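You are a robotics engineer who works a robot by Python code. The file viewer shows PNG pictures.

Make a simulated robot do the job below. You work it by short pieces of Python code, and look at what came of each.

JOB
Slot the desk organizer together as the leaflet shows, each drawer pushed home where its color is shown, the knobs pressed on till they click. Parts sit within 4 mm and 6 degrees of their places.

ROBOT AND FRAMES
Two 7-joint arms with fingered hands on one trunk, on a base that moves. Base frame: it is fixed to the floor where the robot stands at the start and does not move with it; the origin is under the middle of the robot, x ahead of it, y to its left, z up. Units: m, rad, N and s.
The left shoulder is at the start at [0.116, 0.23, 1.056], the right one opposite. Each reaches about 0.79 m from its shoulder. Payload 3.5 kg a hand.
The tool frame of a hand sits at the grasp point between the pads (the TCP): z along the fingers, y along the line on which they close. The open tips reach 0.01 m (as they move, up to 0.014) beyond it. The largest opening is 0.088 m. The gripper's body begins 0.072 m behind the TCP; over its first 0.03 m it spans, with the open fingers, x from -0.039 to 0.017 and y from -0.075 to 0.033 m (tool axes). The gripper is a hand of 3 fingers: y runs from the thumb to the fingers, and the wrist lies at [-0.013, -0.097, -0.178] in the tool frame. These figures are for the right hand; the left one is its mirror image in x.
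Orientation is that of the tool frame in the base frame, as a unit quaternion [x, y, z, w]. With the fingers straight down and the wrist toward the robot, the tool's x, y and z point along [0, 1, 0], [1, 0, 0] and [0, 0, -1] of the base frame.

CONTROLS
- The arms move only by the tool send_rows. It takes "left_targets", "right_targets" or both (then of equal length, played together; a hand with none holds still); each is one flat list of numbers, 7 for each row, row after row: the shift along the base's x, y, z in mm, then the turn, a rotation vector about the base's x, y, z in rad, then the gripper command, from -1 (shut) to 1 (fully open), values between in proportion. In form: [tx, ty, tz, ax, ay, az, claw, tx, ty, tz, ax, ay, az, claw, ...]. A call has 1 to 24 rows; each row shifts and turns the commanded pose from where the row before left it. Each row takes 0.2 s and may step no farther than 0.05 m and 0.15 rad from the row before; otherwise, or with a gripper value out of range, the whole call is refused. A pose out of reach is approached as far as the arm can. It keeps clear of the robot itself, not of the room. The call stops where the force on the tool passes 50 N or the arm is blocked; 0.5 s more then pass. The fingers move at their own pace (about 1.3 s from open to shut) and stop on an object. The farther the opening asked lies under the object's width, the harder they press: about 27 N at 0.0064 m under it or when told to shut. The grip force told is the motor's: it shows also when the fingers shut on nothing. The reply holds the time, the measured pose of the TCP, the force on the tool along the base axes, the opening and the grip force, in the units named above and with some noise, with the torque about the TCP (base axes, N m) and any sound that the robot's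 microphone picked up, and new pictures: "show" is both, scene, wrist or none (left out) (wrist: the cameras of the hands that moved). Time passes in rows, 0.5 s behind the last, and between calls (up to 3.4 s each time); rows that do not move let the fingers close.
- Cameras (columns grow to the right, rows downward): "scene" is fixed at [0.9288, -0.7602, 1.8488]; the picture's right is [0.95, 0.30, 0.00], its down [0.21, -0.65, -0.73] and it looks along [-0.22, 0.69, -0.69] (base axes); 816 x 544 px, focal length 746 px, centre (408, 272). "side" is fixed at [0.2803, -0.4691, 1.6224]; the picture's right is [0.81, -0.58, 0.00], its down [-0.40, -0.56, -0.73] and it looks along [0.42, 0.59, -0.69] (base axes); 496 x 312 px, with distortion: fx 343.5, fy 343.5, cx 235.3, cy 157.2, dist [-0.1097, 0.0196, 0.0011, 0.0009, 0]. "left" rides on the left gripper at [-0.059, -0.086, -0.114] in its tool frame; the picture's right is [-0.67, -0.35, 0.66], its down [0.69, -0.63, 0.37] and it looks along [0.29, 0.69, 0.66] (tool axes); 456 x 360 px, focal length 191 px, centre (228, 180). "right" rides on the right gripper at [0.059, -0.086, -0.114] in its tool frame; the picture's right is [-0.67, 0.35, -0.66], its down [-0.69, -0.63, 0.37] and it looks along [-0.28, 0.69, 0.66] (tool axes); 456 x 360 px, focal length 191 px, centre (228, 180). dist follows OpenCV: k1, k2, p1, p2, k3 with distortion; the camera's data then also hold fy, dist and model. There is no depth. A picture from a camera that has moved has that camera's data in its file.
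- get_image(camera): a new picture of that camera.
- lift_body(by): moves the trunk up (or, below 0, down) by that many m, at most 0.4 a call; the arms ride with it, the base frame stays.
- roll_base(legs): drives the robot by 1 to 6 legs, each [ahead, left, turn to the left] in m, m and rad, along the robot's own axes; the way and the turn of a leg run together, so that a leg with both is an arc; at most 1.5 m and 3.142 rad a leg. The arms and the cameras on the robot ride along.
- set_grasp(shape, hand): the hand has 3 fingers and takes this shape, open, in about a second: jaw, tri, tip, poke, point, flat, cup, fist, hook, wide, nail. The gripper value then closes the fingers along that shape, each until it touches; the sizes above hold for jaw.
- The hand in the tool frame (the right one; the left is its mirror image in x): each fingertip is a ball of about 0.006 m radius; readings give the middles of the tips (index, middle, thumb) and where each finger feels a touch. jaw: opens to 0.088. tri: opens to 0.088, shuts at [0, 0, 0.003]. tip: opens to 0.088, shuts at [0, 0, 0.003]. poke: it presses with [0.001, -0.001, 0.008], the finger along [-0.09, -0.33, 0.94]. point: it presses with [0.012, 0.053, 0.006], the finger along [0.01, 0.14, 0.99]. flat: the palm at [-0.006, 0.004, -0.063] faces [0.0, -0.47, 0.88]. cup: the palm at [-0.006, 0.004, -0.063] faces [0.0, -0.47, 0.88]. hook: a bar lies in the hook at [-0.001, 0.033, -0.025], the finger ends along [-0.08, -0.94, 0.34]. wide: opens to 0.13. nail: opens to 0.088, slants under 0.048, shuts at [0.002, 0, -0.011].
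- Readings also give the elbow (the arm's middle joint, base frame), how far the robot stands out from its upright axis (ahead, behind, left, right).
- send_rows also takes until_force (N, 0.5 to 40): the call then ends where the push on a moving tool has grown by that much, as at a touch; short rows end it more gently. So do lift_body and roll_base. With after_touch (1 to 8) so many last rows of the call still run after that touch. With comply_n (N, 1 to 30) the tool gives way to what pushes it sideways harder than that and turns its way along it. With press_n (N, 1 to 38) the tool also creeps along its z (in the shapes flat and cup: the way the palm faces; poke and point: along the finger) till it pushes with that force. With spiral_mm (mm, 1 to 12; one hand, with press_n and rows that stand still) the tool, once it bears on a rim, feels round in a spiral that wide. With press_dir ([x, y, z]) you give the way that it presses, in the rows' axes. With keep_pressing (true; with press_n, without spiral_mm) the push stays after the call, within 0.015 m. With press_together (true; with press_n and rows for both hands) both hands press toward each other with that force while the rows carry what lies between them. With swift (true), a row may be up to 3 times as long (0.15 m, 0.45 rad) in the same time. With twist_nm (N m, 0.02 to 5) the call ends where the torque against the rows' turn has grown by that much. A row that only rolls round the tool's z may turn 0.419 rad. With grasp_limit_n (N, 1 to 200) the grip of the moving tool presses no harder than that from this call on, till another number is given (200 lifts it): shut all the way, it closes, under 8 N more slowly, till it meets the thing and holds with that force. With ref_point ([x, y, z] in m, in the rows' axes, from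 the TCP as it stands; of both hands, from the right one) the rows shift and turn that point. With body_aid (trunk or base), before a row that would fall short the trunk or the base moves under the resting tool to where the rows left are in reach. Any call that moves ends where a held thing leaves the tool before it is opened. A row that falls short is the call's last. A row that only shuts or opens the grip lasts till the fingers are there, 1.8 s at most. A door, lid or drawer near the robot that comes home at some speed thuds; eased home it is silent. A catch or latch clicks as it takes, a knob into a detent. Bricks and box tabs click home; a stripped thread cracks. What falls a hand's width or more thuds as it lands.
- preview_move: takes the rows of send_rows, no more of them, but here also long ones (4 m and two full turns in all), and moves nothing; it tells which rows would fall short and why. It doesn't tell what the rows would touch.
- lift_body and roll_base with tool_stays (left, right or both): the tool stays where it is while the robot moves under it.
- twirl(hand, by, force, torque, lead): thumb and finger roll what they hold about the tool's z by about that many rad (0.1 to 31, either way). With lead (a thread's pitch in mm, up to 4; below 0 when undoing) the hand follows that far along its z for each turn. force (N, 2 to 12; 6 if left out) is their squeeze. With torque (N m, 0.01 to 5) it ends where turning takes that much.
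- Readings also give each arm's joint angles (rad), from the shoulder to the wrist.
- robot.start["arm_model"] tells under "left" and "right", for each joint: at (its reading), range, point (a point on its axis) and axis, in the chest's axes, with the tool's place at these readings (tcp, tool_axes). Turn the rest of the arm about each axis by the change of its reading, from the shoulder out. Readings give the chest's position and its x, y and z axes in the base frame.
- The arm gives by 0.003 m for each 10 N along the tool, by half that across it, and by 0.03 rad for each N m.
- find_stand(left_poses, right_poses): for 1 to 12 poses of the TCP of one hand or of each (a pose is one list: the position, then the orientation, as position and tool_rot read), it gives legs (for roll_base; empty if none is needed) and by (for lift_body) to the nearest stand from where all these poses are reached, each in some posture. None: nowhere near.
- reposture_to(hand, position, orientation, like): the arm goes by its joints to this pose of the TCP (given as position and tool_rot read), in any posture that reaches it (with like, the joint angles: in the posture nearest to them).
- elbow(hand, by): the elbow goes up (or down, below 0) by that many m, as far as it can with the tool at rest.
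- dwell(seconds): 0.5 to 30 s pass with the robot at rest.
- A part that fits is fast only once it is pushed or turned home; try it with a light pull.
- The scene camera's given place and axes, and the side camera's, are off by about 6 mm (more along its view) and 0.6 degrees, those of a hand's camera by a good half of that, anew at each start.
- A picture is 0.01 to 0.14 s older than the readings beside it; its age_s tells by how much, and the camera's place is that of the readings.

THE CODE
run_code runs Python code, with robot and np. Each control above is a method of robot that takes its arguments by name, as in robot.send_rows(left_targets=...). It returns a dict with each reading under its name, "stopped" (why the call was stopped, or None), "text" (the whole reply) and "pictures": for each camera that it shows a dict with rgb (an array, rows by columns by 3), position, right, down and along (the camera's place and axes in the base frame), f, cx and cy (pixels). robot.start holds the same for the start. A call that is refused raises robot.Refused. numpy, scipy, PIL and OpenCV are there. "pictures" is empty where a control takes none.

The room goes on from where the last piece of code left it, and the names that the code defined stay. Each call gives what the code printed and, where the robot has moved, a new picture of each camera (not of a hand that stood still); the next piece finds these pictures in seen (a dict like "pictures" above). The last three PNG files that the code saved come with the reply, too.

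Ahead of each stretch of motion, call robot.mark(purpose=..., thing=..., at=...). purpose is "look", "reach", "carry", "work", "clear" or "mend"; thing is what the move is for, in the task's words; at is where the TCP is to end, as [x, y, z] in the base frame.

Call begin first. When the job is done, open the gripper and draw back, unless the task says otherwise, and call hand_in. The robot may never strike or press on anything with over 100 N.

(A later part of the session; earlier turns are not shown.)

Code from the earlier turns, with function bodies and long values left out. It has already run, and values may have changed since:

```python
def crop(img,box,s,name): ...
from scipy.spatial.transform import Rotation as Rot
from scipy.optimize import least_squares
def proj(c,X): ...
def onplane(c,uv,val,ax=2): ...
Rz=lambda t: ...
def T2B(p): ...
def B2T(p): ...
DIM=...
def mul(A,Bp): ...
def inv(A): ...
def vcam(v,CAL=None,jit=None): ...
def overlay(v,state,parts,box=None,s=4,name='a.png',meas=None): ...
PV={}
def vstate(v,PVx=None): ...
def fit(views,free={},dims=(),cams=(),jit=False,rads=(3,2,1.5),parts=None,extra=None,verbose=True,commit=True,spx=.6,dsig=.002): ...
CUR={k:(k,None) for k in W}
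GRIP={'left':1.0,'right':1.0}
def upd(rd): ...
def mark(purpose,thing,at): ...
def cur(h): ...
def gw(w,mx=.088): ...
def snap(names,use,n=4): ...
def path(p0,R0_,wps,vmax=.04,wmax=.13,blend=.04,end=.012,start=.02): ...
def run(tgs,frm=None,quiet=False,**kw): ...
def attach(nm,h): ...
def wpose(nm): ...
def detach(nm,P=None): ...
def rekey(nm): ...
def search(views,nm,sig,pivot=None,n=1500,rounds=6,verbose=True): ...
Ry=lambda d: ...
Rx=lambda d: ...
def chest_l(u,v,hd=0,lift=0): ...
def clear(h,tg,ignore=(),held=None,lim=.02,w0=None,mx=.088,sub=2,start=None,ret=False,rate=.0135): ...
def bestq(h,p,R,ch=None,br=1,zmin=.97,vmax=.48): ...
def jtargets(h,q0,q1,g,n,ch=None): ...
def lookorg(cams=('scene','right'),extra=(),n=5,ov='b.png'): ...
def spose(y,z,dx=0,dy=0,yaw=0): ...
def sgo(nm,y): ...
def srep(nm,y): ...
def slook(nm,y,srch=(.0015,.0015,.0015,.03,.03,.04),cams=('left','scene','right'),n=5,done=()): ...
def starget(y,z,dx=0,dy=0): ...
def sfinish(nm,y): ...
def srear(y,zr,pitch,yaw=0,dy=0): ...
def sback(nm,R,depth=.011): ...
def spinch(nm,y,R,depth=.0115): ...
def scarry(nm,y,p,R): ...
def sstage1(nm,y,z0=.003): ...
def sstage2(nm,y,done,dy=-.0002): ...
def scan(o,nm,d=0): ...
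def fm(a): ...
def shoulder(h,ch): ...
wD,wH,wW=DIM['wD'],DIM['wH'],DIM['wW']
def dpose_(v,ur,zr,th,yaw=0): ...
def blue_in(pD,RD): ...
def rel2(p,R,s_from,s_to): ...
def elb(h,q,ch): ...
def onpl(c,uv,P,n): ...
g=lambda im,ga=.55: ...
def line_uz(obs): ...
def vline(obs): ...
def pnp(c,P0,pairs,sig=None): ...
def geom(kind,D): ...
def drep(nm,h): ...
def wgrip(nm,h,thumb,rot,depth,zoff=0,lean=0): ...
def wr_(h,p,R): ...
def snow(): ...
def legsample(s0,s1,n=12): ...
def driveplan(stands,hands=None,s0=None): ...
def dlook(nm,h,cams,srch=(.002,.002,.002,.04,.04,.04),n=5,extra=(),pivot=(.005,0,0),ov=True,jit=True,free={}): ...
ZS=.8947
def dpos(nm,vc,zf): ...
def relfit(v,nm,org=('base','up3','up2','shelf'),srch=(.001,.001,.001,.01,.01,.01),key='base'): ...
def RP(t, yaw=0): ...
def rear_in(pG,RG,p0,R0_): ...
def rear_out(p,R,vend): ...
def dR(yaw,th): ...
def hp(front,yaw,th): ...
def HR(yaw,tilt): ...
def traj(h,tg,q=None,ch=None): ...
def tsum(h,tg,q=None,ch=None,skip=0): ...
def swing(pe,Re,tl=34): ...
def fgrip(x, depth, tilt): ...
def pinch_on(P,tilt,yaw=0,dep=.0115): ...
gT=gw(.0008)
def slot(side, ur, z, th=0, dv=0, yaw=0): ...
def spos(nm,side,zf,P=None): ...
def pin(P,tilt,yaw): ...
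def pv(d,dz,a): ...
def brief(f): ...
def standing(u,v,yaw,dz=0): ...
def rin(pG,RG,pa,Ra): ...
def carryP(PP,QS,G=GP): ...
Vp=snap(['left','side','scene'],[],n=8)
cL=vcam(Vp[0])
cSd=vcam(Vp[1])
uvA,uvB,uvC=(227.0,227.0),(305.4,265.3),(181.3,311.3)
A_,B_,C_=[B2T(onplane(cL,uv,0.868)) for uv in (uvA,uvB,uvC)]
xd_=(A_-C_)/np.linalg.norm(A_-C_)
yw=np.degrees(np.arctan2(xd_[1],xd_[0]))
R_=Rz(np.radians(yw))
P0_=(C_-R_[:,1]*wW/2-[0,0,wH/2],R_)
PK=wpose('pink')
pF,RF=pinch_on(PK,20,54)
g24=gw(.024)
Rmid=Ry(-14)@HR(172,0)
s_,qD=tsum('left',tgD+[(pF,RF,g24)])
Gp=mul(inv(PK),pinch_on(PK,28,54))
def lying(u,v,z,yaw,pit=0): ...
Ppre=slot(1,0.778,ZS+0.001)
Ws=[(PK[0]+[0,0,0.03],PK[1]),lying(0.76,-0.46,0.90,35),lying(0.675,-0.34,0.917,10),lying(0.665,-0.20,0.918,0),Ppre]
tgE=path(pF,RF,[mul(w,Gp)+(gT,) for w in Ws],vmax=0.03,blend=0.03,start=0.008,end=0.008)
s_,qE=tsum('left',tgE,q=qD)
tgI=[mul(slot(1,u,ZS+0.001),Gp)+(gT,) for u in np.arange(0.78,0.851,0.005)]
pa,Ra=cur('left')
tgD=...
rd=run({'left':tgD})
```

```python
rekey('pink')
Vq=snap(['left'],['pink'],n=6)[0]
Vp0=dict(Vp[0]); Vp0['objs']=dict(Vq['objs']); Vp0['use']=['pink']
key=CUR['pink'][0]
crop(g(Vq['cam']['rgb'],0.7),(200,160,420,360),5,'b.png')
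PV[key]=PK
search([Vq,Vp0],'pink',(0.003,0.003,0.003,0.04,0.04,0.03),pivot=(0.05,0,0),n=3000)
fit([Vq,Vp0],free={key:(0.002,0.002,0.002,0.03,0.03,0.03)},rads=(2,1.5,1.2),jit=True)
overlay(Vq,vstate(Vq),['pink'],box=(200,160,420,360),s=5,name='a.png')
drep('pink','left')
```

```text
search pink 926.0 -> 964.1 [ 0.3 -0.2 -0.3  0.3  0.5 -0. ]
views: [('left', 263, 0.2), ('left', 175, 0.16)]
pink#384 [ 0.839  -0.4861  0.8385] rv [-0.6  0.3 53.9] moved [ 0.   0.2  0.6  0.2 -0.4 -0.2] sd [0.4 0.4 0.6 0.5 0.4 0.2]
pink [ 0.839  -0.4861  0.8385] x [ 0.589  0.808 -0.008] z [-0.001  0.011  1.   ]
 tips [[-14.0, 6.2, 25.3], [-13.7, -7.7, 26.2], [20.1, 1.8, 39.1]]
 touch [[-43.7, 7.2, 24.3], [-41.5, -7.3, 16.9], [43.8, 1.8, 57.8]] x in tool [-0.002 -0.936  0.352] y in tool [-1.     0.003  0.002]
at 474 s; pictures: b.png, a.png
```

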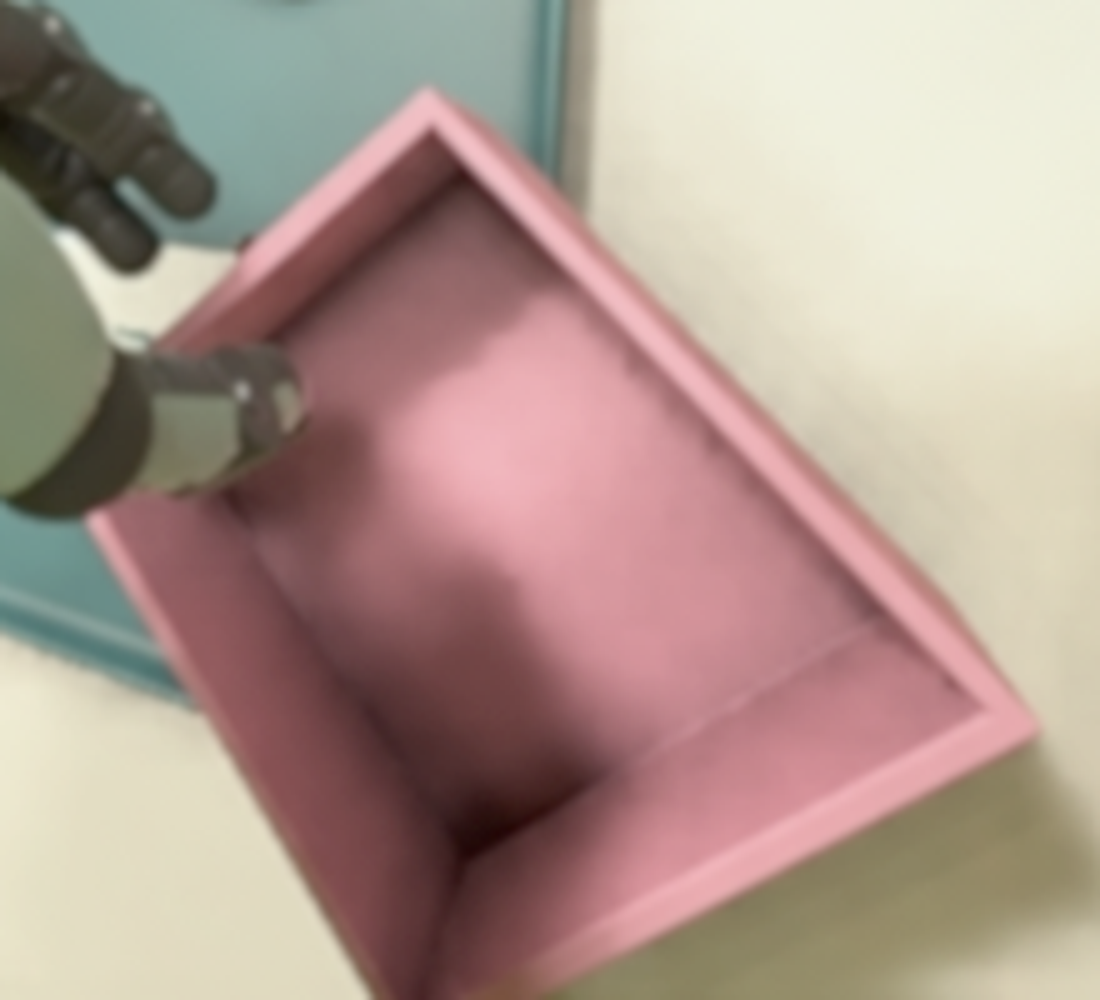

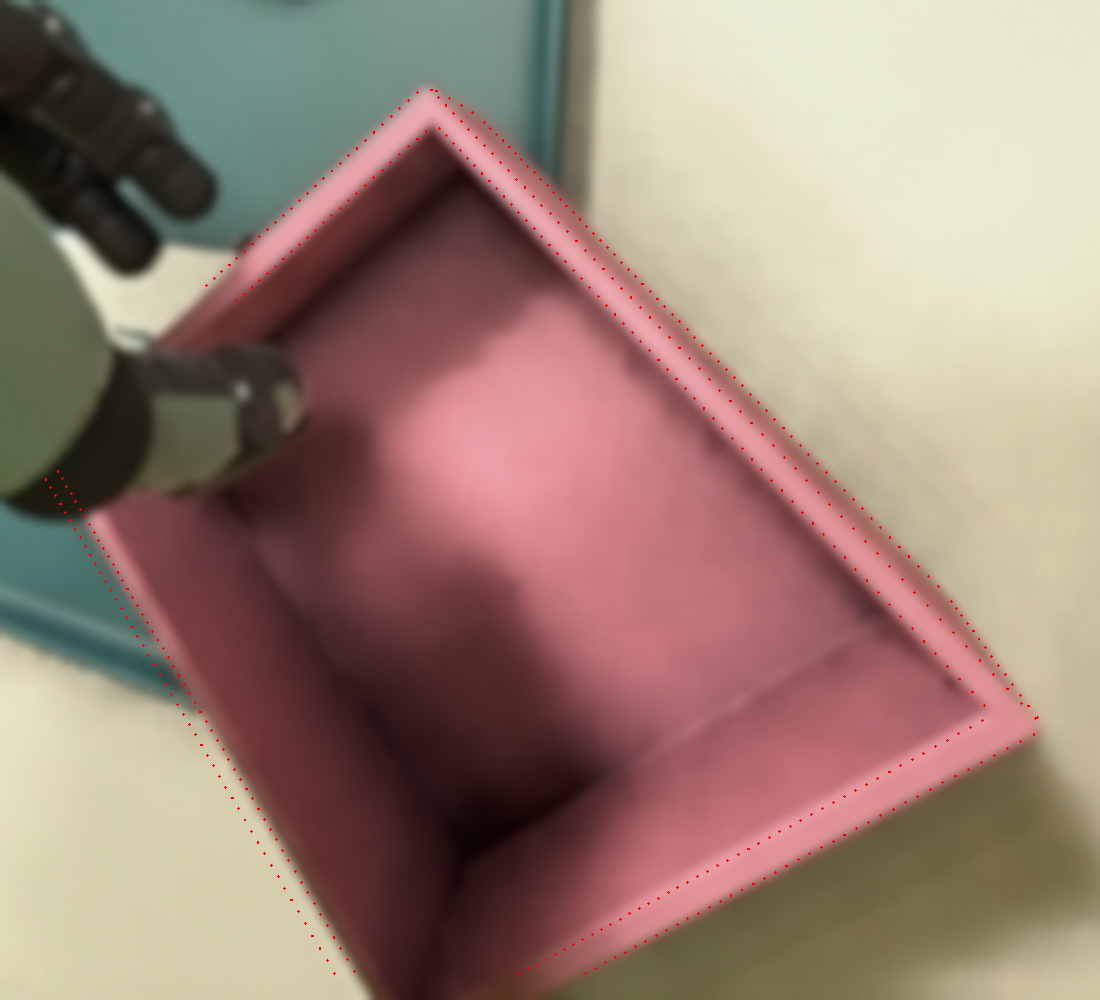

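```python
Pk0=PV[key]
for ro,dy in [(2.5,0),(0,0.0015)]:
    R_=Pk0[1]@Rx(ro); e_=np.array([0,wW/2,wH/2])
    PV[key]=(Pk0[0]+Pk0[1]@e_-R_@e_+Pk0[1][:,1]*dy,R_)
    search([Vq,Vp0],'pink',(0.0005,0.0005,0.0005,0.005,0.005,0.005),pivot=(0.05,0,0),n=1000)
    fit([Vq,Vp0],free={key:(0.002,0.002,0.002,0.03,0.03,0.03)},rads=(1.5,1.2),jit=True)
    overlay(Vq,vstate(Vq),['pink'],box=(200,160,420,360),s=5,name='a.png' if ro else 'b.png')
    if ro: Pk1=PV[key]
print(DIM)
```

```text
search pink 895.1 -> 947.2 [ 0.5 -0.4  0.7 -0.7 -1.   0.1]
views: [('left', 257, 0.19), ('left', 155, 0.15)]
pink#384 [ 0.8389 -0.4861  0.8382] rv [-0.4  0.1 53.8] moved [ 0.2 -0.2  1.1 -0.6 -1.1 -0.1] sd [0.4 0.4 0.6 0.5 0.4 0.2]
search pink 737.6 -> 978.2 [ 1.1 -0.9 -0.9  0.   0.2  0.2]
views: [('left', 259, 0.21), ('left', 171, 0.14)]
pink#384 [ 0.839  -0.4862  0.8383] rv [-0.5  0.1 53.9] moved [-0.   0.1  0.6  0.1 -0.3 -0.2] sd [0.4 0.4 0.6 0.5 0.4 0.2]
{'bU': np.float64(0.13288548473637854), 'bV': np.float64(0.24055604376630735), 'bH': np.float64(0.030663793598780794), 'sx0': np.float64(-0.050057605483111965), 'sx1': np.float64(0.04966935470742389), 'sw': np.float64(0.007988594934896882), 'pitch': np.float64(0.10510325880193024), 'bkx': np.float64(0.0552931719532726), 'bkw': np.float64(0.005551302072928142), 'bkl': np.float64(0.21799722831100682), 'tU': np.float64(0.12832610775085973), 'tV': np.float64(0.24051810808545185), 'tH': np.float64(0.0133467254025891), 'mL': np.float64(0.040873116605589455), 'mW': np.float64(0.008773594614475484), 'gx': np.float64(0.035004920572699195), 'gw': np.float64(0.006435679137859544), 'gl': np.float64(0.2203255756972682), 'hU': np.float64(0.10016474427653382), 'hV': np.float64(0.2400953259419432), 'hT': 0.0057, 'hs': np.float64(0.00937118161283063), 'hd': np.float64(0.05040968159176824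), 'uU': np.float64(0.1001617202281364), 'uH': np.float64(0.11255239458683448), 'uT': 0.0078, 'tab': np.float64(0.04020553493590028), 'tabH': np.float64(0.013178258839084455), 'uz': np.float64(0.06315204006254292), 'us': np.float64(0.007269543006490693), 'ud': 0.05, 'kL': np.float64(0.21732675400513785), 'kH': np.float64(0.11220115037692202), 'kT': 0.006, 'lL': np.float64(0.21946749945608723), 'lH': np.float64(0.06321517261104322), 'lT': np.float64(0.005840328467946261), 'ln1': np.float64(0.03210298522806809), 'ln2': np.float64(0.09603413908920021), 'lnw': np.float64(0.007319120964449751), 'lnd': np.float64(0.02874518435132381), 'dL': np.float64(0.10004606584666598), 'dH': np.float64(0.05478745497879321), 'dT': np.float64(0.005721309899579752), 'dn': np.float64(0.03512549624550455), 'dnw': np.float64(0.007175578767233067), 'dnd': np.float64(0.027136177060689503), 'wW': np.float64(0.09456121872406907), 'wH': np.float64(0.044152404585610205), 'wD': np.float64(0.09816110267915071), 'wt': 0.004, 'mU': 0.568, 'mV': 0.8, 'wf': 0.0052, 'ws': 0.003, 'wr': 0.003, 'wb': 0.003}
at 474 s; pictures: a.png, b.png
```

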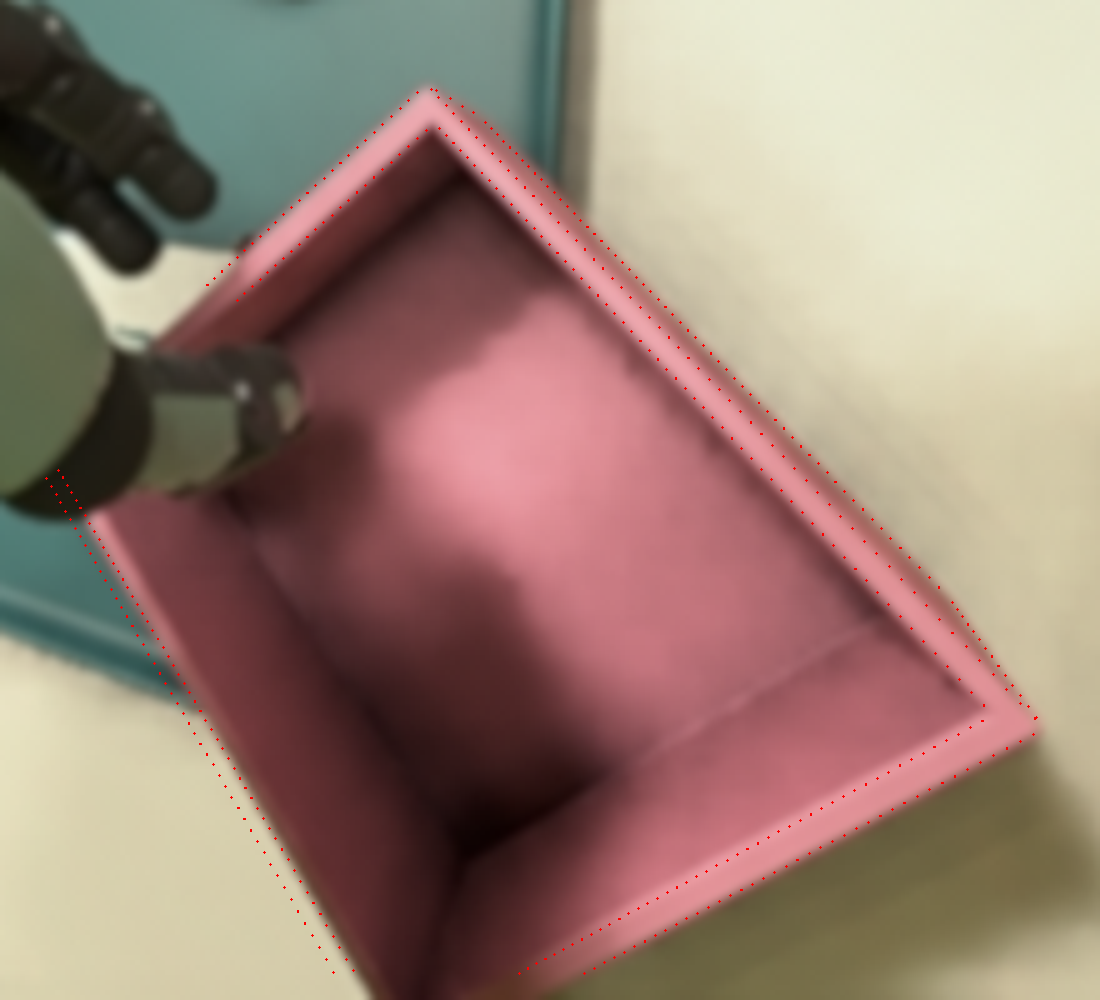

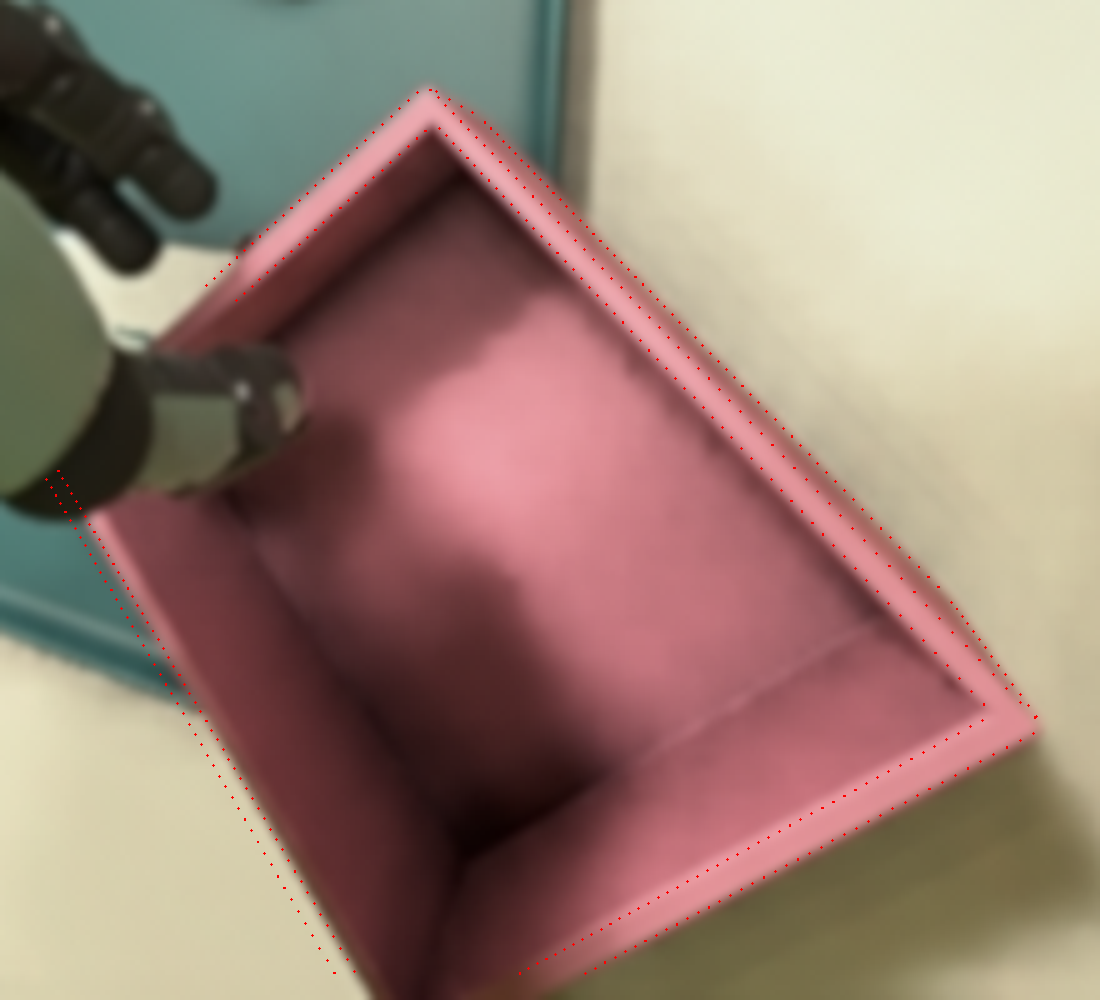

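```python
PK=wpose('pink')
pF,RF=pinch_on(PK,20,53.9,dep=0.012); print(pF)
pa,Ra=cur('left')
g20_=gw(.018)
rd=run({'left':[(pF+[0,0,0.014],RF,g20_),(pF+[0,0,0.005],RF,g20_),(pF,RF,g20_),(pF,RF,gT),(pF,RF,gT),(pF,RF,gT)]},grasp_limit_n=8)
print(rd['left_touch'])
assert not rd['stopped'] and rd['left_gripper_force']>5
attach('pink','left')
mark('carry','pink drawer',mul(slot(1,0.85,ZS+0.001),Gp)[0])
rd=run({'left':[(pF+[0,0,0.003],RP(22,53.9),gT),(pF+[0,0,0.010],RP(25,53.9),gT),(pF+[0,0,0.020],RP(28,53.9),gT),(pF+[0,0,0.028],RP(28,53.9),gT)]})
print(rd['left_touch'])
P_=wpose('pink'); pv_=P_[0]+P_[1]@np.array([0.0026,0,0.010])
R_=P_[1]@Ry(8); detach('pink',(pv_-R_@np.array([0.0026,0,0.010]),R_)); attach('pink','left')
dlook('pink','left',['left'],srch=(0.002,0.002,0.002,0.03,0.08,0.03),pivot=(0.0026,0,0.01))
```

```text
[ 0.8383 -0.4836  0.8512]
left p [ 0.8365 -0.4828  0.8507] y [-0.558 -0.758 -0.339] z [ 0.195  0.277 -0.941] F [-1.  -0.2 -0.8] M [-0.    0.03 -0.01] w 0.0033 gf 7.9
   q [ 1.57  1.29 -1.15  1.22 -1.79  1.84  1.22] el [ 0.656 -0.265  1.047] tips [[-0.0048, 0.006, 0.0026], [0.01, 0.0062, 0.0033], [0.0005, -0.0073, 0.002]]
  > left_mean force: [0.14, -0.16, -0.19]
  > left_touch: [[-0.0052, 0.0028, 0.0036], [0.0095, 0.0023, 0.0048], [0.0003, -0.0033, 0.001]]
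  > right_mean force: [0.0, 0.02, 0.01]
  > left joints allow a turn about the tool's z of: [5.061, -1.222]
   err mm [-1.8  0.8 -0.5] deg [ 0.09  0.43 -0.11]
[[-0.0052, 0.0028, 0.0036], [0.0095, 0.0023, 0.0048], [0.0003, -0.0033, 0.001]]
left p [ 0.8383 -0.4842  0.8786] y [-0.516 -0.716 -0.47 ] z [ 0.276  0.381 -0.882] F [ 0.1 -0.2 -0.2] M [-0.03  0.02 -0.05] w 0.0031 gf 8.2
   q [ 1.68  1.29 -1.22  1.28 -1.93  1.91  1.28] el [ 0.656 -0.272  1.069] tips [[-0.0048, 0.006, 0.0026], [0.01, 0.0062, 0.0033], [-0.0005, -0.0067, 0.0018]]
  > left_touch: [[-0.0048, 0.0031, 0.0039], [0.0101, 0.0023, 0.0044], [0.0, -0.0037, 0.0012]]
  > left joints allow a turn about the tool's z of: [5.061, -1.396]
   err mm [ 0.  -0.6 -0.6] deg [ 0.01 -0.08  0.26]
[[-0.0048, 0.0031, 0.0039], [0.0101, 0.0023, 0.0044], [0.0, -0.0037, 0.0012]]
search pink 434.6 -> 608.6 [-1.5 -1.1 -0.8  6.4 -0.3 -1.7]
views: [('left', 254, 0.31)]
pink#388 [0.0032 0.0044 0.0109] rv [ 112.7 -117.4   21.5] moved [ 0.4  0.   0.6 -0.1 -0.4 -0.3] sd [0.5 0.5 0.7 0.7 0.2 0.2]
pink [ 0.8416 -0.4851  0.8669] x [0.551 0.827 0.109] z [-0.079 -0.077  0.994]
 tips [[-4.2, 8.0, 7.3], [-4.7, -6.8, 6.3], [7.1, 3.2, 12.7]]
 touch [[-1.1, 7.9, 7.2], [-0.7, -7.0, 6.7], [4.1, 2.8, 12.1]] x in tool [-0.037 -0.928  0.371] y in tool [-0.999  0.041  0.003]
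at 478 s; pictures: scene, left, side, a.png
```

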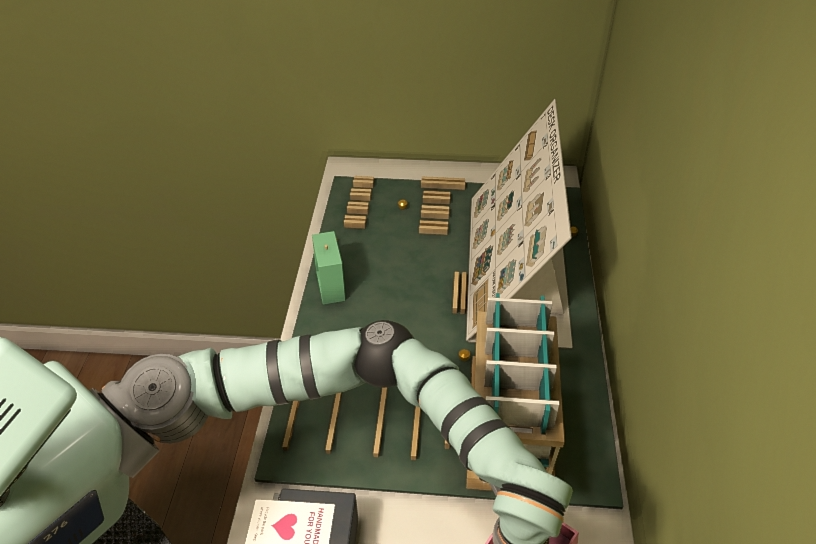

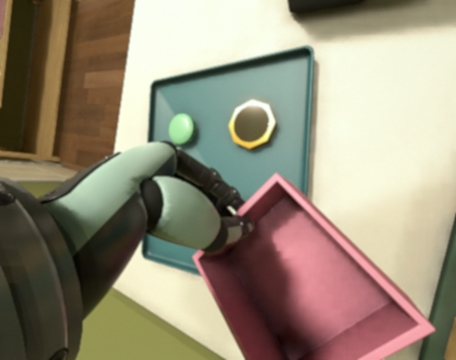

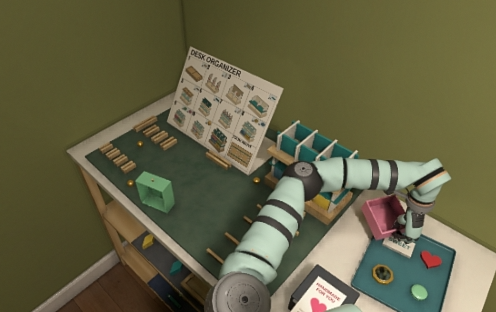

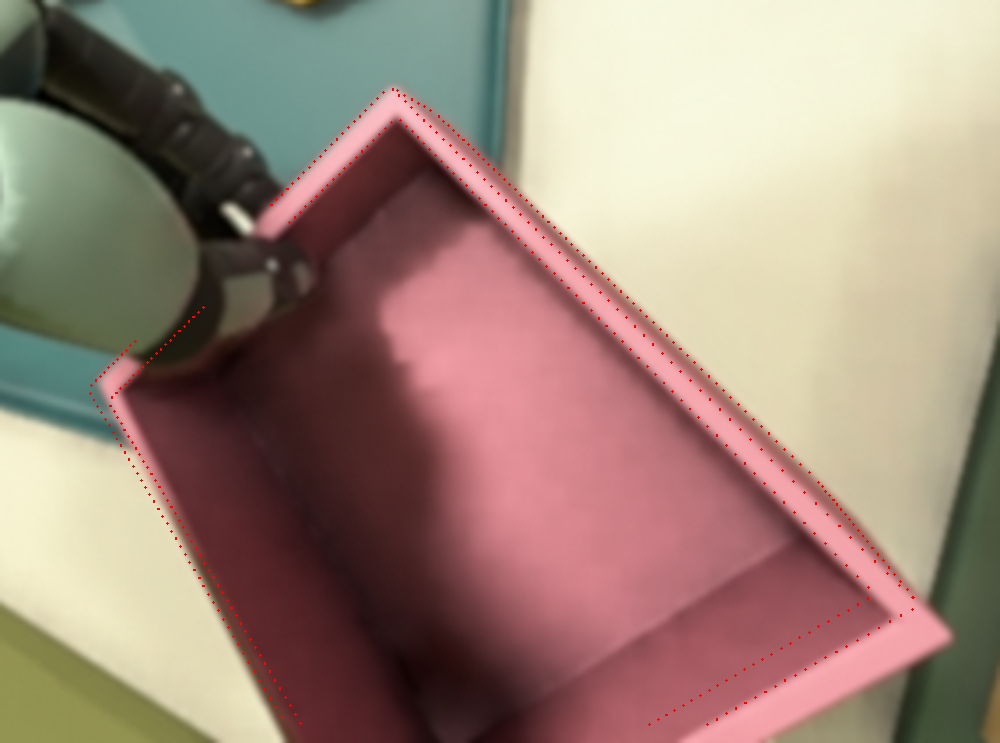

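```python
Vq2=snap(['left'],['pink'],n=6)[0]
crop(g(Vq2['cam']['rgb'],0.7),(180,160,456,360),4,'b.png')
key=CUR['pink'][0]
# start from the pose at the pinch (no droop)
Pin_=mul(inv((pF,RF)),PK)
PV[key]=Pin_
search([Vq2],'pink',(0.001,0.001,0.001,0.015,0.02,0.015),pivot=(0.0026,0,0.01),n=3000)
fit([Vq2],free={key:(0.002,0.002,0.002,0.03,0.03,0.03)},rads=(2,1.5,1.2),jit=False)
overlay(Vq2,vstate(Vq2),['pink'],box=(180,160,456,360),s=4,name='a.png')
drep('pink','left')
```

```text
search pink 517.5 -> 644.6 [ 0.8 -0.1  2.6  2.4 -0.2 -2.1]
views: [('left', 287, 0.21)]
pink#388 [0.0034 0.0055 0.0151] rv [ 115.1 -120.    17.9] moved [ 0.4  0.   0.7  0.2 -0.2 -0.2] sd [0.2 0.1 0.6 0.7 0.2 0.2]
pink [ 0.8424 -0.4844  0.8627] x [0.543 0.82  0.179] z [-0.117 -0.138  0.984]
 tips [[-3.9, 8.2, 11.9], [-4.5, -6.6, 10.9], [7.8, 3.4, 16.4]]
 touch [[-0.8, 8.1, 11.5], [-0.4, -6.8, 11.1], [4.7, 3.0, 16.1]] x in tool [-0.04  -0.952  0.304] y in tool [-0.999  0.042  0.   ]
at 478 s; pictures: b.png, a.png
```

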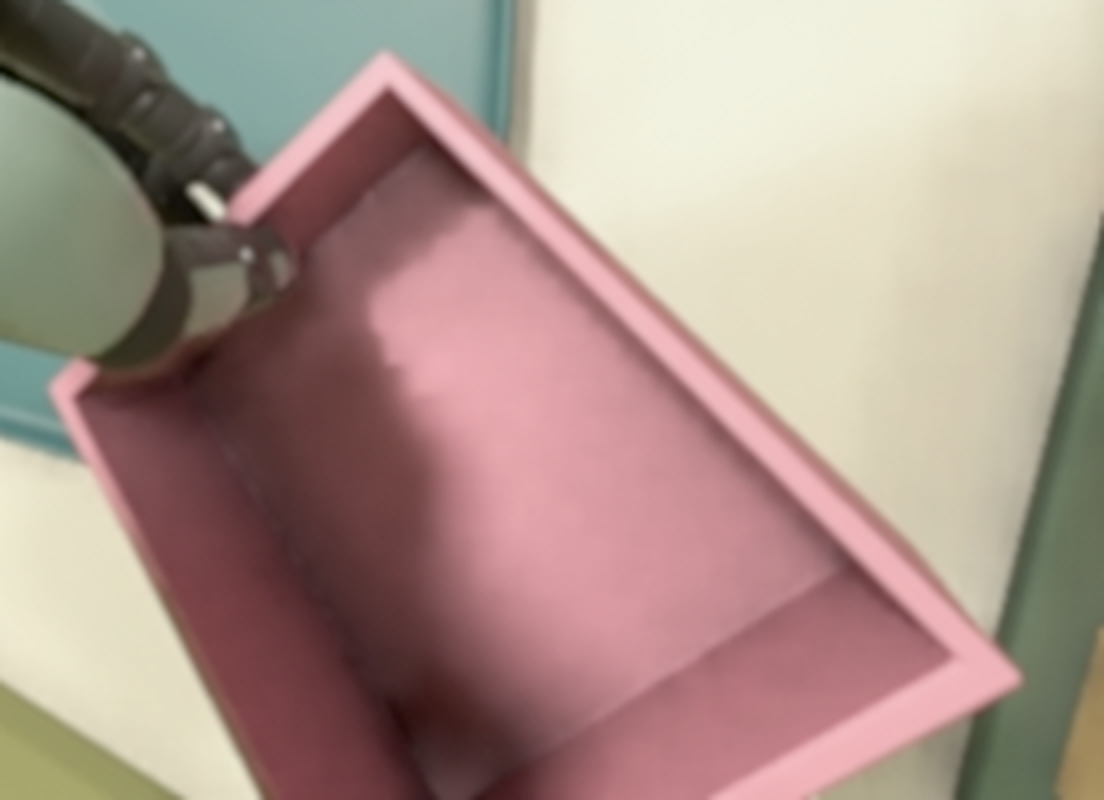

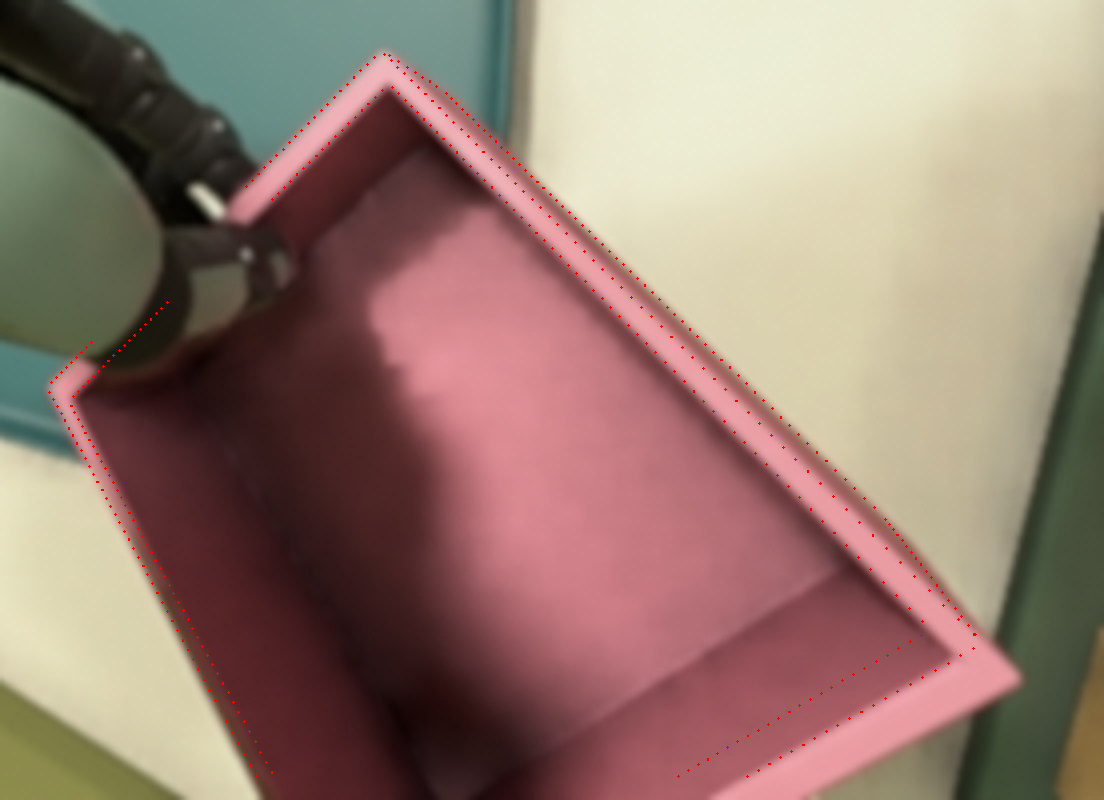

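```python
def zp(x,y,s,o): return np.array([o[0]+x/s-.5,o[1]+y/s-.5])
cA,cB_,cC=vcam(Vp[0]),vcam(Vq),vcam(Vq2)
# symbolic points: (xsel,ysel,zsel)
def pt_(k,d):
    W_,D_,H_,tf,ts,tr_=d
    X={'F':0,'f':tf,'R':D_,'r':D_-tr_}[k[0]]; Y={'L':W_/2,'l':W_/2-ts,'G':-W_/2,'g':-W_/2+ts}[k[1]]; Z={'T':H_/2,'b':-H_/2+0.003,'B':-H_/2}[k[2]]
    return np.array([X,Y,Z])
obs=[(0,'RLT',zp(470,148,4,(110,190))),(0,'RGT',zp(784,302,4,(110,190))),(0,'FLT',zp(285,487,4,(110,190))),(0,'flT',zp(307,478,4,(110,190))),(0,'rgT',zp(764,316,4,(110,190))),(0,'RGB',zp(817,340,4,(110,190))),(0,'flb',zp(402,480,4,(110,190))),
 (1,'FLT',zp(430,86,5,(200,160))),(1,'flT',zp(433,126,5,(200,160))),(1,'RLT',zp(1043,728,5,(200,160))),(1,'rlT',zp(981,712,5,(200,160))),(1,'flb',zp(466,175,5,(200,160))),(1,'rgb',zp(460,857,5,(200,160))),
 (2,'FLT',zp(384,49,4,(180,160))),(2,'flT',zp(389,86,4,(180,160))),(2,'FGT',zp(47,388,4,(180,160))),(2,'fgT',zp(77,398,4,(180,160))),(2,'RLT',zp(1024,680,4,(180,160))),(2,'rlT',zp(953,655,4,(180,160))),(2,'flb',zp(424,146,4,(180,160)))]
lines=[(1,'FGT','RGT',zp(86,520,5,(200,160))),(1,'FGT','RGT',zp(372,997,5,(200,160))),(1,'RGT','RLT',zp(545,1000,5,(200,160))),(1,'rgb','rlb',zp(870,622,5,(200,160))),
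       (2,'FGT','RGT',zp(258,798,4,(180,160))),(2,'RGT','RLT',zp(805,798,4,(180,160))),(2,'rgT','rlT',zp(712,798,4,(180,160))),(2,'rgb','rlb',zp(843,565,4,(180,160))),(2,'rgb','rlb',zp(520,760,4,(180,160)))]
Pst=PK; Phd=mul(cur('left'),Pin_)
def mk(P,x): return (P[0]+x[:3],Rot.from_rotvec(x[3:6]).as_matrix()@P[1])
d0=np.array([wW,wD,wH,0.005,0.003,0.003])
def rs(x,sd):
    Ps_=[mk(Pst,x[:6]),mk(Pst,x[:6]),mk(Phd,x[6:12])]; d=d0+x[12:18]; cs_=[cA,cB_,cC]; r=[]
    f_=lambda i,k: np.array(proj(cs_[i],T2B(Ps_[i][0]+Ps_[i][1]@pt_(k,d)))).ravel()[:2]
    for i,k,uv in obs: r+=list((f_(i,k)-uv)/0.5)
    for i,k1,k2,uv in lines:
        a_,b_=f_(i,k1),f_(i,k2); t_=(b_-a_)/np.linalg.norm(b_-a_); r.append((t_[0]*(uv-a_)[1]-t_[1]*(uv-a_)[0])/0.5)
    return np.r_[r,x[12:18]/sd]
for sd in (np.array([.0001,.0001,.0001,.002,.002,.002]),np.array([.004,.004,.004,.002,.002,.002])):
    so=least_squares(rs,np.zeros(18),args=(sd,),x_scale=np.r_[[.001]*3,[.01]*3,[.001]*3,[.01]*3,[.001]*6])
    print(round(so.cost,1),np.round((d0+so.x[12:])*1000,1),np.round(so.fun[:-6]*.5,1))
    P_=mk(Pst,so.x[:6]); print(' static',P_[0],Rot.from_matrix(P_[1]).as_euler('xyz',degrees=True))
    P_=mul(inv(cur('left')),mk(Phd,so.x[6:12])); print(' in hand',P_[0],P_[1][:,0],np.degrees(np.arcsin(P_[1][2,0])), 'planned',Pin_[0])
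```

```text
275.9 [94.3 98.4 44.1  4.9  4.9  3.7] [ 0.5  0.7  0.7  1.1  1.1  0.3  0.9  0.8 -1.4 -1.1  0.8  0.8 -1.   2.2  1.   0.5 -0.1  1.4  1.3 -0.6 -0.7  0.5  2.9 -3.9  2.1  0.8  1.1  0.6 -0.5
  1.4 -0.3  1.6 -1.1  0.8  0.4 -1.8 -1.7  1.3  5.9 -4.5 -1.  -2.   0.4  0.6 -1.7  0.1  0.2  1.4 -1.5]
 static [ 0.8388 -0.4857  0.8369] [-0.8344  0.3824 53.889 ]
 in hand [0.0026 0.003  0.0135] [-0.0445 -0.9619  0.2697] 15.64685968474636 planned [0.0021 0.0059 0.0115]
220.3 [92.3 99.9 43.1  5.8  4.3  4. ] [ 1.9  0.8 -0.5  0.3  1.1  1.1  1.   0.5 -2.1 -1.3  0.1  0.6 -1.2  2.5  0.3  0.1  0.5  1.3  0.3  0.7 -1.1  0.7  2.4 -3.9  1.3  1.   0.2  0.7  0.1
  1.7 -0.7 -0.1 -1.3  0.5 -0.3 -1.3 -1.6  0.5  4.8 -4.   0.  -0.9 -0.   0.5 -0.4 -0.9 -0.2  1.6 -2.1]
 static [ 0.8377 -0.4864  0.8377] [-1.7451  0.8693 53.4523]
 in hand [0.0026 0.0037 0.0125] [-0.0446 -0.959   0.2797] 16.244902440842754 planned [0.0021 0.0059 0.0115]
at 478 s; pictures: none, as the robot has not moved
```

```python
obs=[o for o in obs if not (o[1]=='flb' and o[0]>0)]
for sd in (np.array([.0001,.0001,.0001,.002,.002,.002]),np.array([.004,.004,.004,.002,.002,.002])):
    so=least_squares(rs,np.zeros(18),args=(sd,),x_scale=np.r_[[.001]*3,[.01]*3,[.001]*3,[.01]*3,[.001]*6])
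    print(round(so.cost,1),np.round((d0+so.x[12:])*1000,1),np.round(so.fun[:-6]*.5,1))
    P_=mk(Pst,so.x[:6]); print(' static',P_[0],Rot.from_matrix(P_[1]).as_euler('xyz',degrees=True))
    P_=mul(inv(cur('left')),mk(Phd,so.x[6:12])); print(' in hand',P_[0],P_[1][:,0],np.degrees(np.arcsin(P_[1][2,0])), 'planned',Pin_[0])
```

```text
57.1 [94.4 98.2 44.2  5.2  3.9  3.8] [-0.1  0.7  0.9  1.5  0.9  0.6  0.3  0.2 -0.1 -0.   0.3  0.4 -1.8  1.   0.5  0.4  0.7  0.7  1.3 -0.3  0.7 -0.4  1.8  0.7  0.3 -0.4  0.1 -0.2  1.1
  0.4 -0.6  0.7  0.6 -0.1 -0.1  1.  -0.4 -1.6  1.   0.4 -0.6  0.2  1.2  0.6 -0.4]
 static [ 0.8387 -0.4856  0.8364] [ 0.1872 -0.0738 53.9924]
 in hand [0.0017 0.0034 0.0139] [-0.0405 -0.9651  0.2589] 15.004977119003291 planned [0.0021 0.0059 0.0115]
40.8 [93.  98.7 44.7  5.4  3.5  3.9] [ 0.6  0.7 -0.2  1.1  0.9  0.9  0.2  0.1 -0.7 -0.2 -0.1  0.4 -1.4  1.2  0.1  0.4  0.9  0.6  0.6  0.5  0.5 -0.1  1.6  0.5 -0.1 -0.   0.3 -0.2  1.
 -0.4 -0.8  0.4  0.1  0.   0.1  0.6  0.  -1.3  0.6  0.6 -0.2 -0.3  0.8  1.  -0.8]
 static [ 0.8382 -0.4858  0.8364] [-0.3978  0.0483 53.756 ]
 in hand [0.0018 0.0037 0.0139] [-0.0418 -0.9649  0.2594] 15.035306052920834 planned [0.0021 0.0059 0.0115]
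at 478 s; pictures: none, as the robot has not moved
```

```python
DIM['ws']=0.0039; DIM['wr']=0.0039; DIM['wW']=0.0942
PV[key]=P_
fit([Vq2],free={key:(0.001,0.001,0.001,0.02,0.02,0.02)},rads=(1.5,1.2),jit=False)
overlay(Vq2,vstate(Vq2),['pink'],box=(180,160,456,360),s=4,name='a.png')
drep('pink','left')
Gp=inv(PV[key])
P_=wpose('pink')
Ppre=slot(1,0.776,ZS+0.001)
Ws=[lying(0.80,-0.485,0.895,48,-4),lying(0.735,-0.455,0.912,30,-2),lying(0.665,-0.35,0.918,8),lying(0.66,-0.20,0.918,0),Ppre]
pa,Ra=cur('left')
tgE=path(pa,Ra,[mul(w,Gp)+(gT,) for w in Ws],vmax=0.03,blend=0.03,start=0.008,end=0.008)
print(len(tgE)); clear('left',tgE,ignore=('pink',),held='pink',lim=.03)
s_,qE=tsum('left',tgE); print(s_)
tgI=[mul(slot(1,u,ZS+0.001),Gp)+(gT,) for u in np.arange(0.78,0.856,0.005)]
clear('left',tgI,ignore=('pink',),start=tgE[-1][:2],w0=0.003,lim=.03); print(tsum('left',tgI,q=qE)[0])
for st in [(0.131,-0.475,-33),(0.08,-0.40,-28),(0.04,-0.36,-20),(0.03,-0.30,-20),(0.06,-0.30,-10),(0.03,-0.25,-20)]:
    ch=chest_l(*st,-0.01); print(st,bestq('left',*tgI[0][:2],ch),bestq('left',*tgI[-1][:2],ch),bestq('left',np.array([0.794,-0.165,0.917]),RP(75),ch))
```

```text
views: [('left', 274, 0.33)]
pink#388 [0.0026 0.0043 0.0145] rv [ 115.6 -120.9   15.9] moved [ 0.8  0.6  0.5 -1.1  0.7 -0.2] sd [0.2 0.2 0.5 0.5 0.3 0.2]
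pink [ 0.8421 -0.4833  0.8638] x [0.538 0.817 0.206] z [-0.139 -0.155  0.978]
 tips [[-4.6, 7.3, 11.1], [-5.2, -7.5, 10.0], [7.2, 2.4, 15.3]]
 touch [[-1.4, 7.2, 10.6], [-1.1, -7.7, 10.1], [4.1, 2.1, 15.0]] x in tool [-0.042 -0.96   0.278] y in tool [-0.999  0.046  0.009]
18
left clear: top* 10.3(held@7), sweet* 12.1(held@0), tray2* 20.2(held@0), tray* 20.4(held@0), shelf* 21.6(held@6), up2* 26.7(held@17), up3* 26.8(held@17), up1* 27.3(held@7)
margin 0.22 (q2@17) min|q6| 1.92 maxstep 0.13 err 0.1 elz 1.07 end [1.4, 2.3, -1.3, 1.8, -1.8, 2.2, -0.5]
left clear: top 9.9(thumb@15), s3 28.7(thumb@15)
margin 0.24 (q2@0) min|q6| 2.23 maxstep 0.03 err 0.2 elz 1.13 end [1.3, 2.1, -1.2, 1.4, -2.0, 2.4, -0.6]
(0.131, -0.475, -33) 0.29(q4 1.8 q7 -0.5) 0.50(q4 1.4 q7 -0.6) 0.13(q4 2.1 q7 0.8)
(0.08, -0.4, -28) 0.61(q4 1.6 q7 -0.2) 0.50(q4 1.2 q7 -0.5) 0.48(q4 2.0 q7 0.8)
(0.04, -0.36, -20) 0.62(q4 1.3 q7 -0.2) 0.47(q4 0.7 q7 -0.7) 0.61(q4 1.8 q7 0.8)
(0.03, -0.3, -20) 0.63(q4 1.3 q7 -0.1) 0.41(q4 0.5 q7 -0.7) 0.61(q4 1.7 q7 1.0)
(0.06, -0.3, -10) 0.68(q4 1.2 q7 -0.1) 0.32(q4 0.4 q7 -0.8) 0.66(q4 1.7 q7 1.0)
(0.03, -0.25, -20) 0.65(q4 1.2 q7 -0.1) 0.35(q4 0.4 q7 -0.7) 0.62(q4 1.7 q7 1.0)
at 478 s; pictures: a.png
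```

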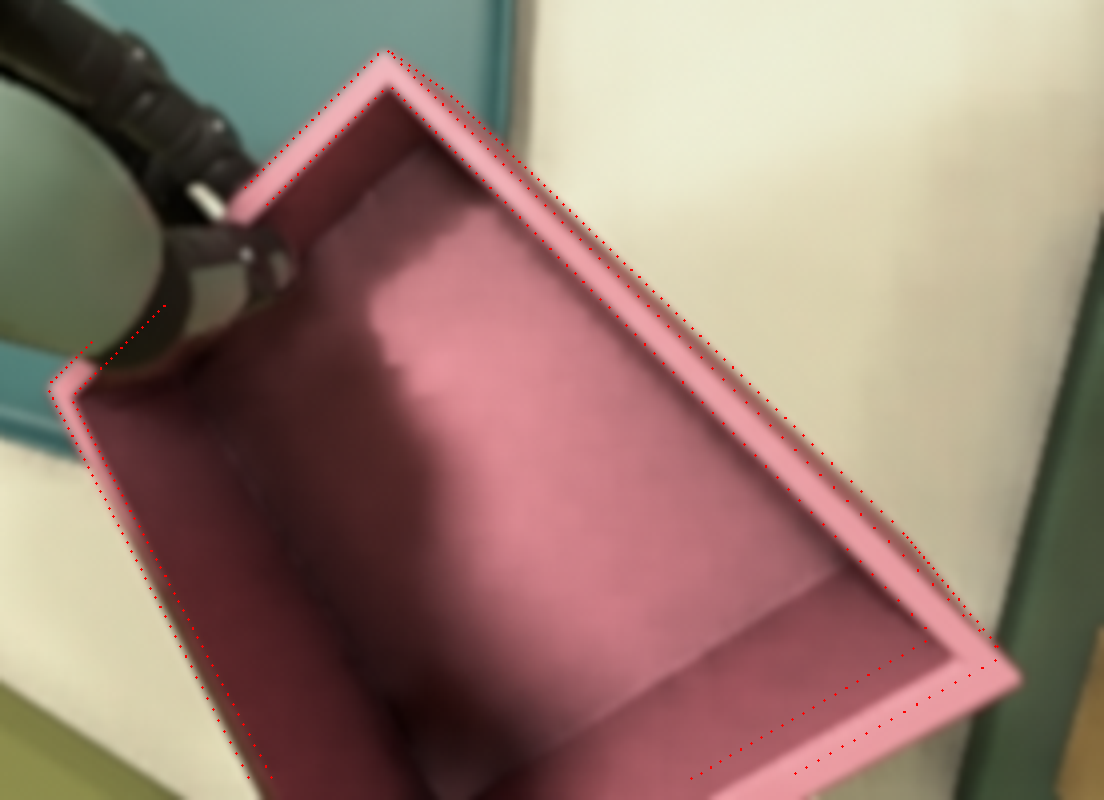

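```python
PV[key]=mul(inv(cur('left')),mk(Phd,so.x[6:12])); Gp=inv(PV[key])
Ppre=slot(1,0.774,ZS+0.001)
Ws=[lying(0.80,-0.488,0.895,48,-4),lying(0.73,-0.462,0.912,30,-2),lying(0.66,-0.355,0.918,8),lying(0.66,-0.20,0.918,0),Ppre]
tgE=path(pa,Ra,[mul(w,Gp)+(gT,) for w in Ws],vmax=0.03,blend=0.03,start=0.008,end=0.008)
clear('left',tgE,ignore=('pink',),held='pink',lim=.02)
s_,qE=tsum('left',tgE); print(s_); assert float(s_.split()[1])>0.1
rd=run({'left':tgE})
print(rd['left_touch'])
rekey('pink'); key=CUR['pink'][0]
ORG2=['base','up1','up2','up3','shelf','top']
Vi=snap(['left','scene'],['pink']+ORG2,n=8)
overlay(Vi[0],vstate(Vi[0]),['pink']+ORG2,box=(180,130,456,360),s=4,name='a.png')
overlay(Vi[1],vstate(Vi[1]),['pink']+ORG2,box=(395,310,535,440),s=8,name='b.png')
```

```text
left clear: sweet* 13.1(held@0), top* 14.9(held@17)
margin 0.22 (q2@17) min|q6| 1.92 maxstep 0.14 err 0.1 elz 1.07 end [1.4, 2.3, -1.3, 1.8, -1.8, 2.2, -0.5]
left p [ 0.6772 -0.1469  0.9326] y [-0.965  0.054 -0.257] z [ 0.257 -0.013 -0.966] F [-0.1  1.3 -0.4] M [ 0.    0.01 -0.03] w 0.0022 gf 8.1
   q [ 1.38  2.34 -1.3   1.77 -1.8   2.25 -0.5 ] el [ 0.444 -0.086  1.163] tips [[-0.0048, 0.006, 0.0026], [0.0091, 0.0068, 0.0025], [-0.0005, -0.0067, 0.0018]]
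  > left_touch: [[-0.0054, 0.0022, 0.0046], [0.0093, 0.0035, 0.0041], [0.0004, -0.004, 0.0014]]
  > left joints allow a turn about the tool's z of: [1.571, -1.396]
   err mm [ 1.8 -0.5  0.4] deg [-0.34  0.14 -0.15]
[[-0.0054, 0.0022, 0.0046], [0.0093, 0.0035, 0.0041], [0.0004, -0.004, 0.0014]]
at 482 s; pictures: scene, left, side, a.png, b.png
```

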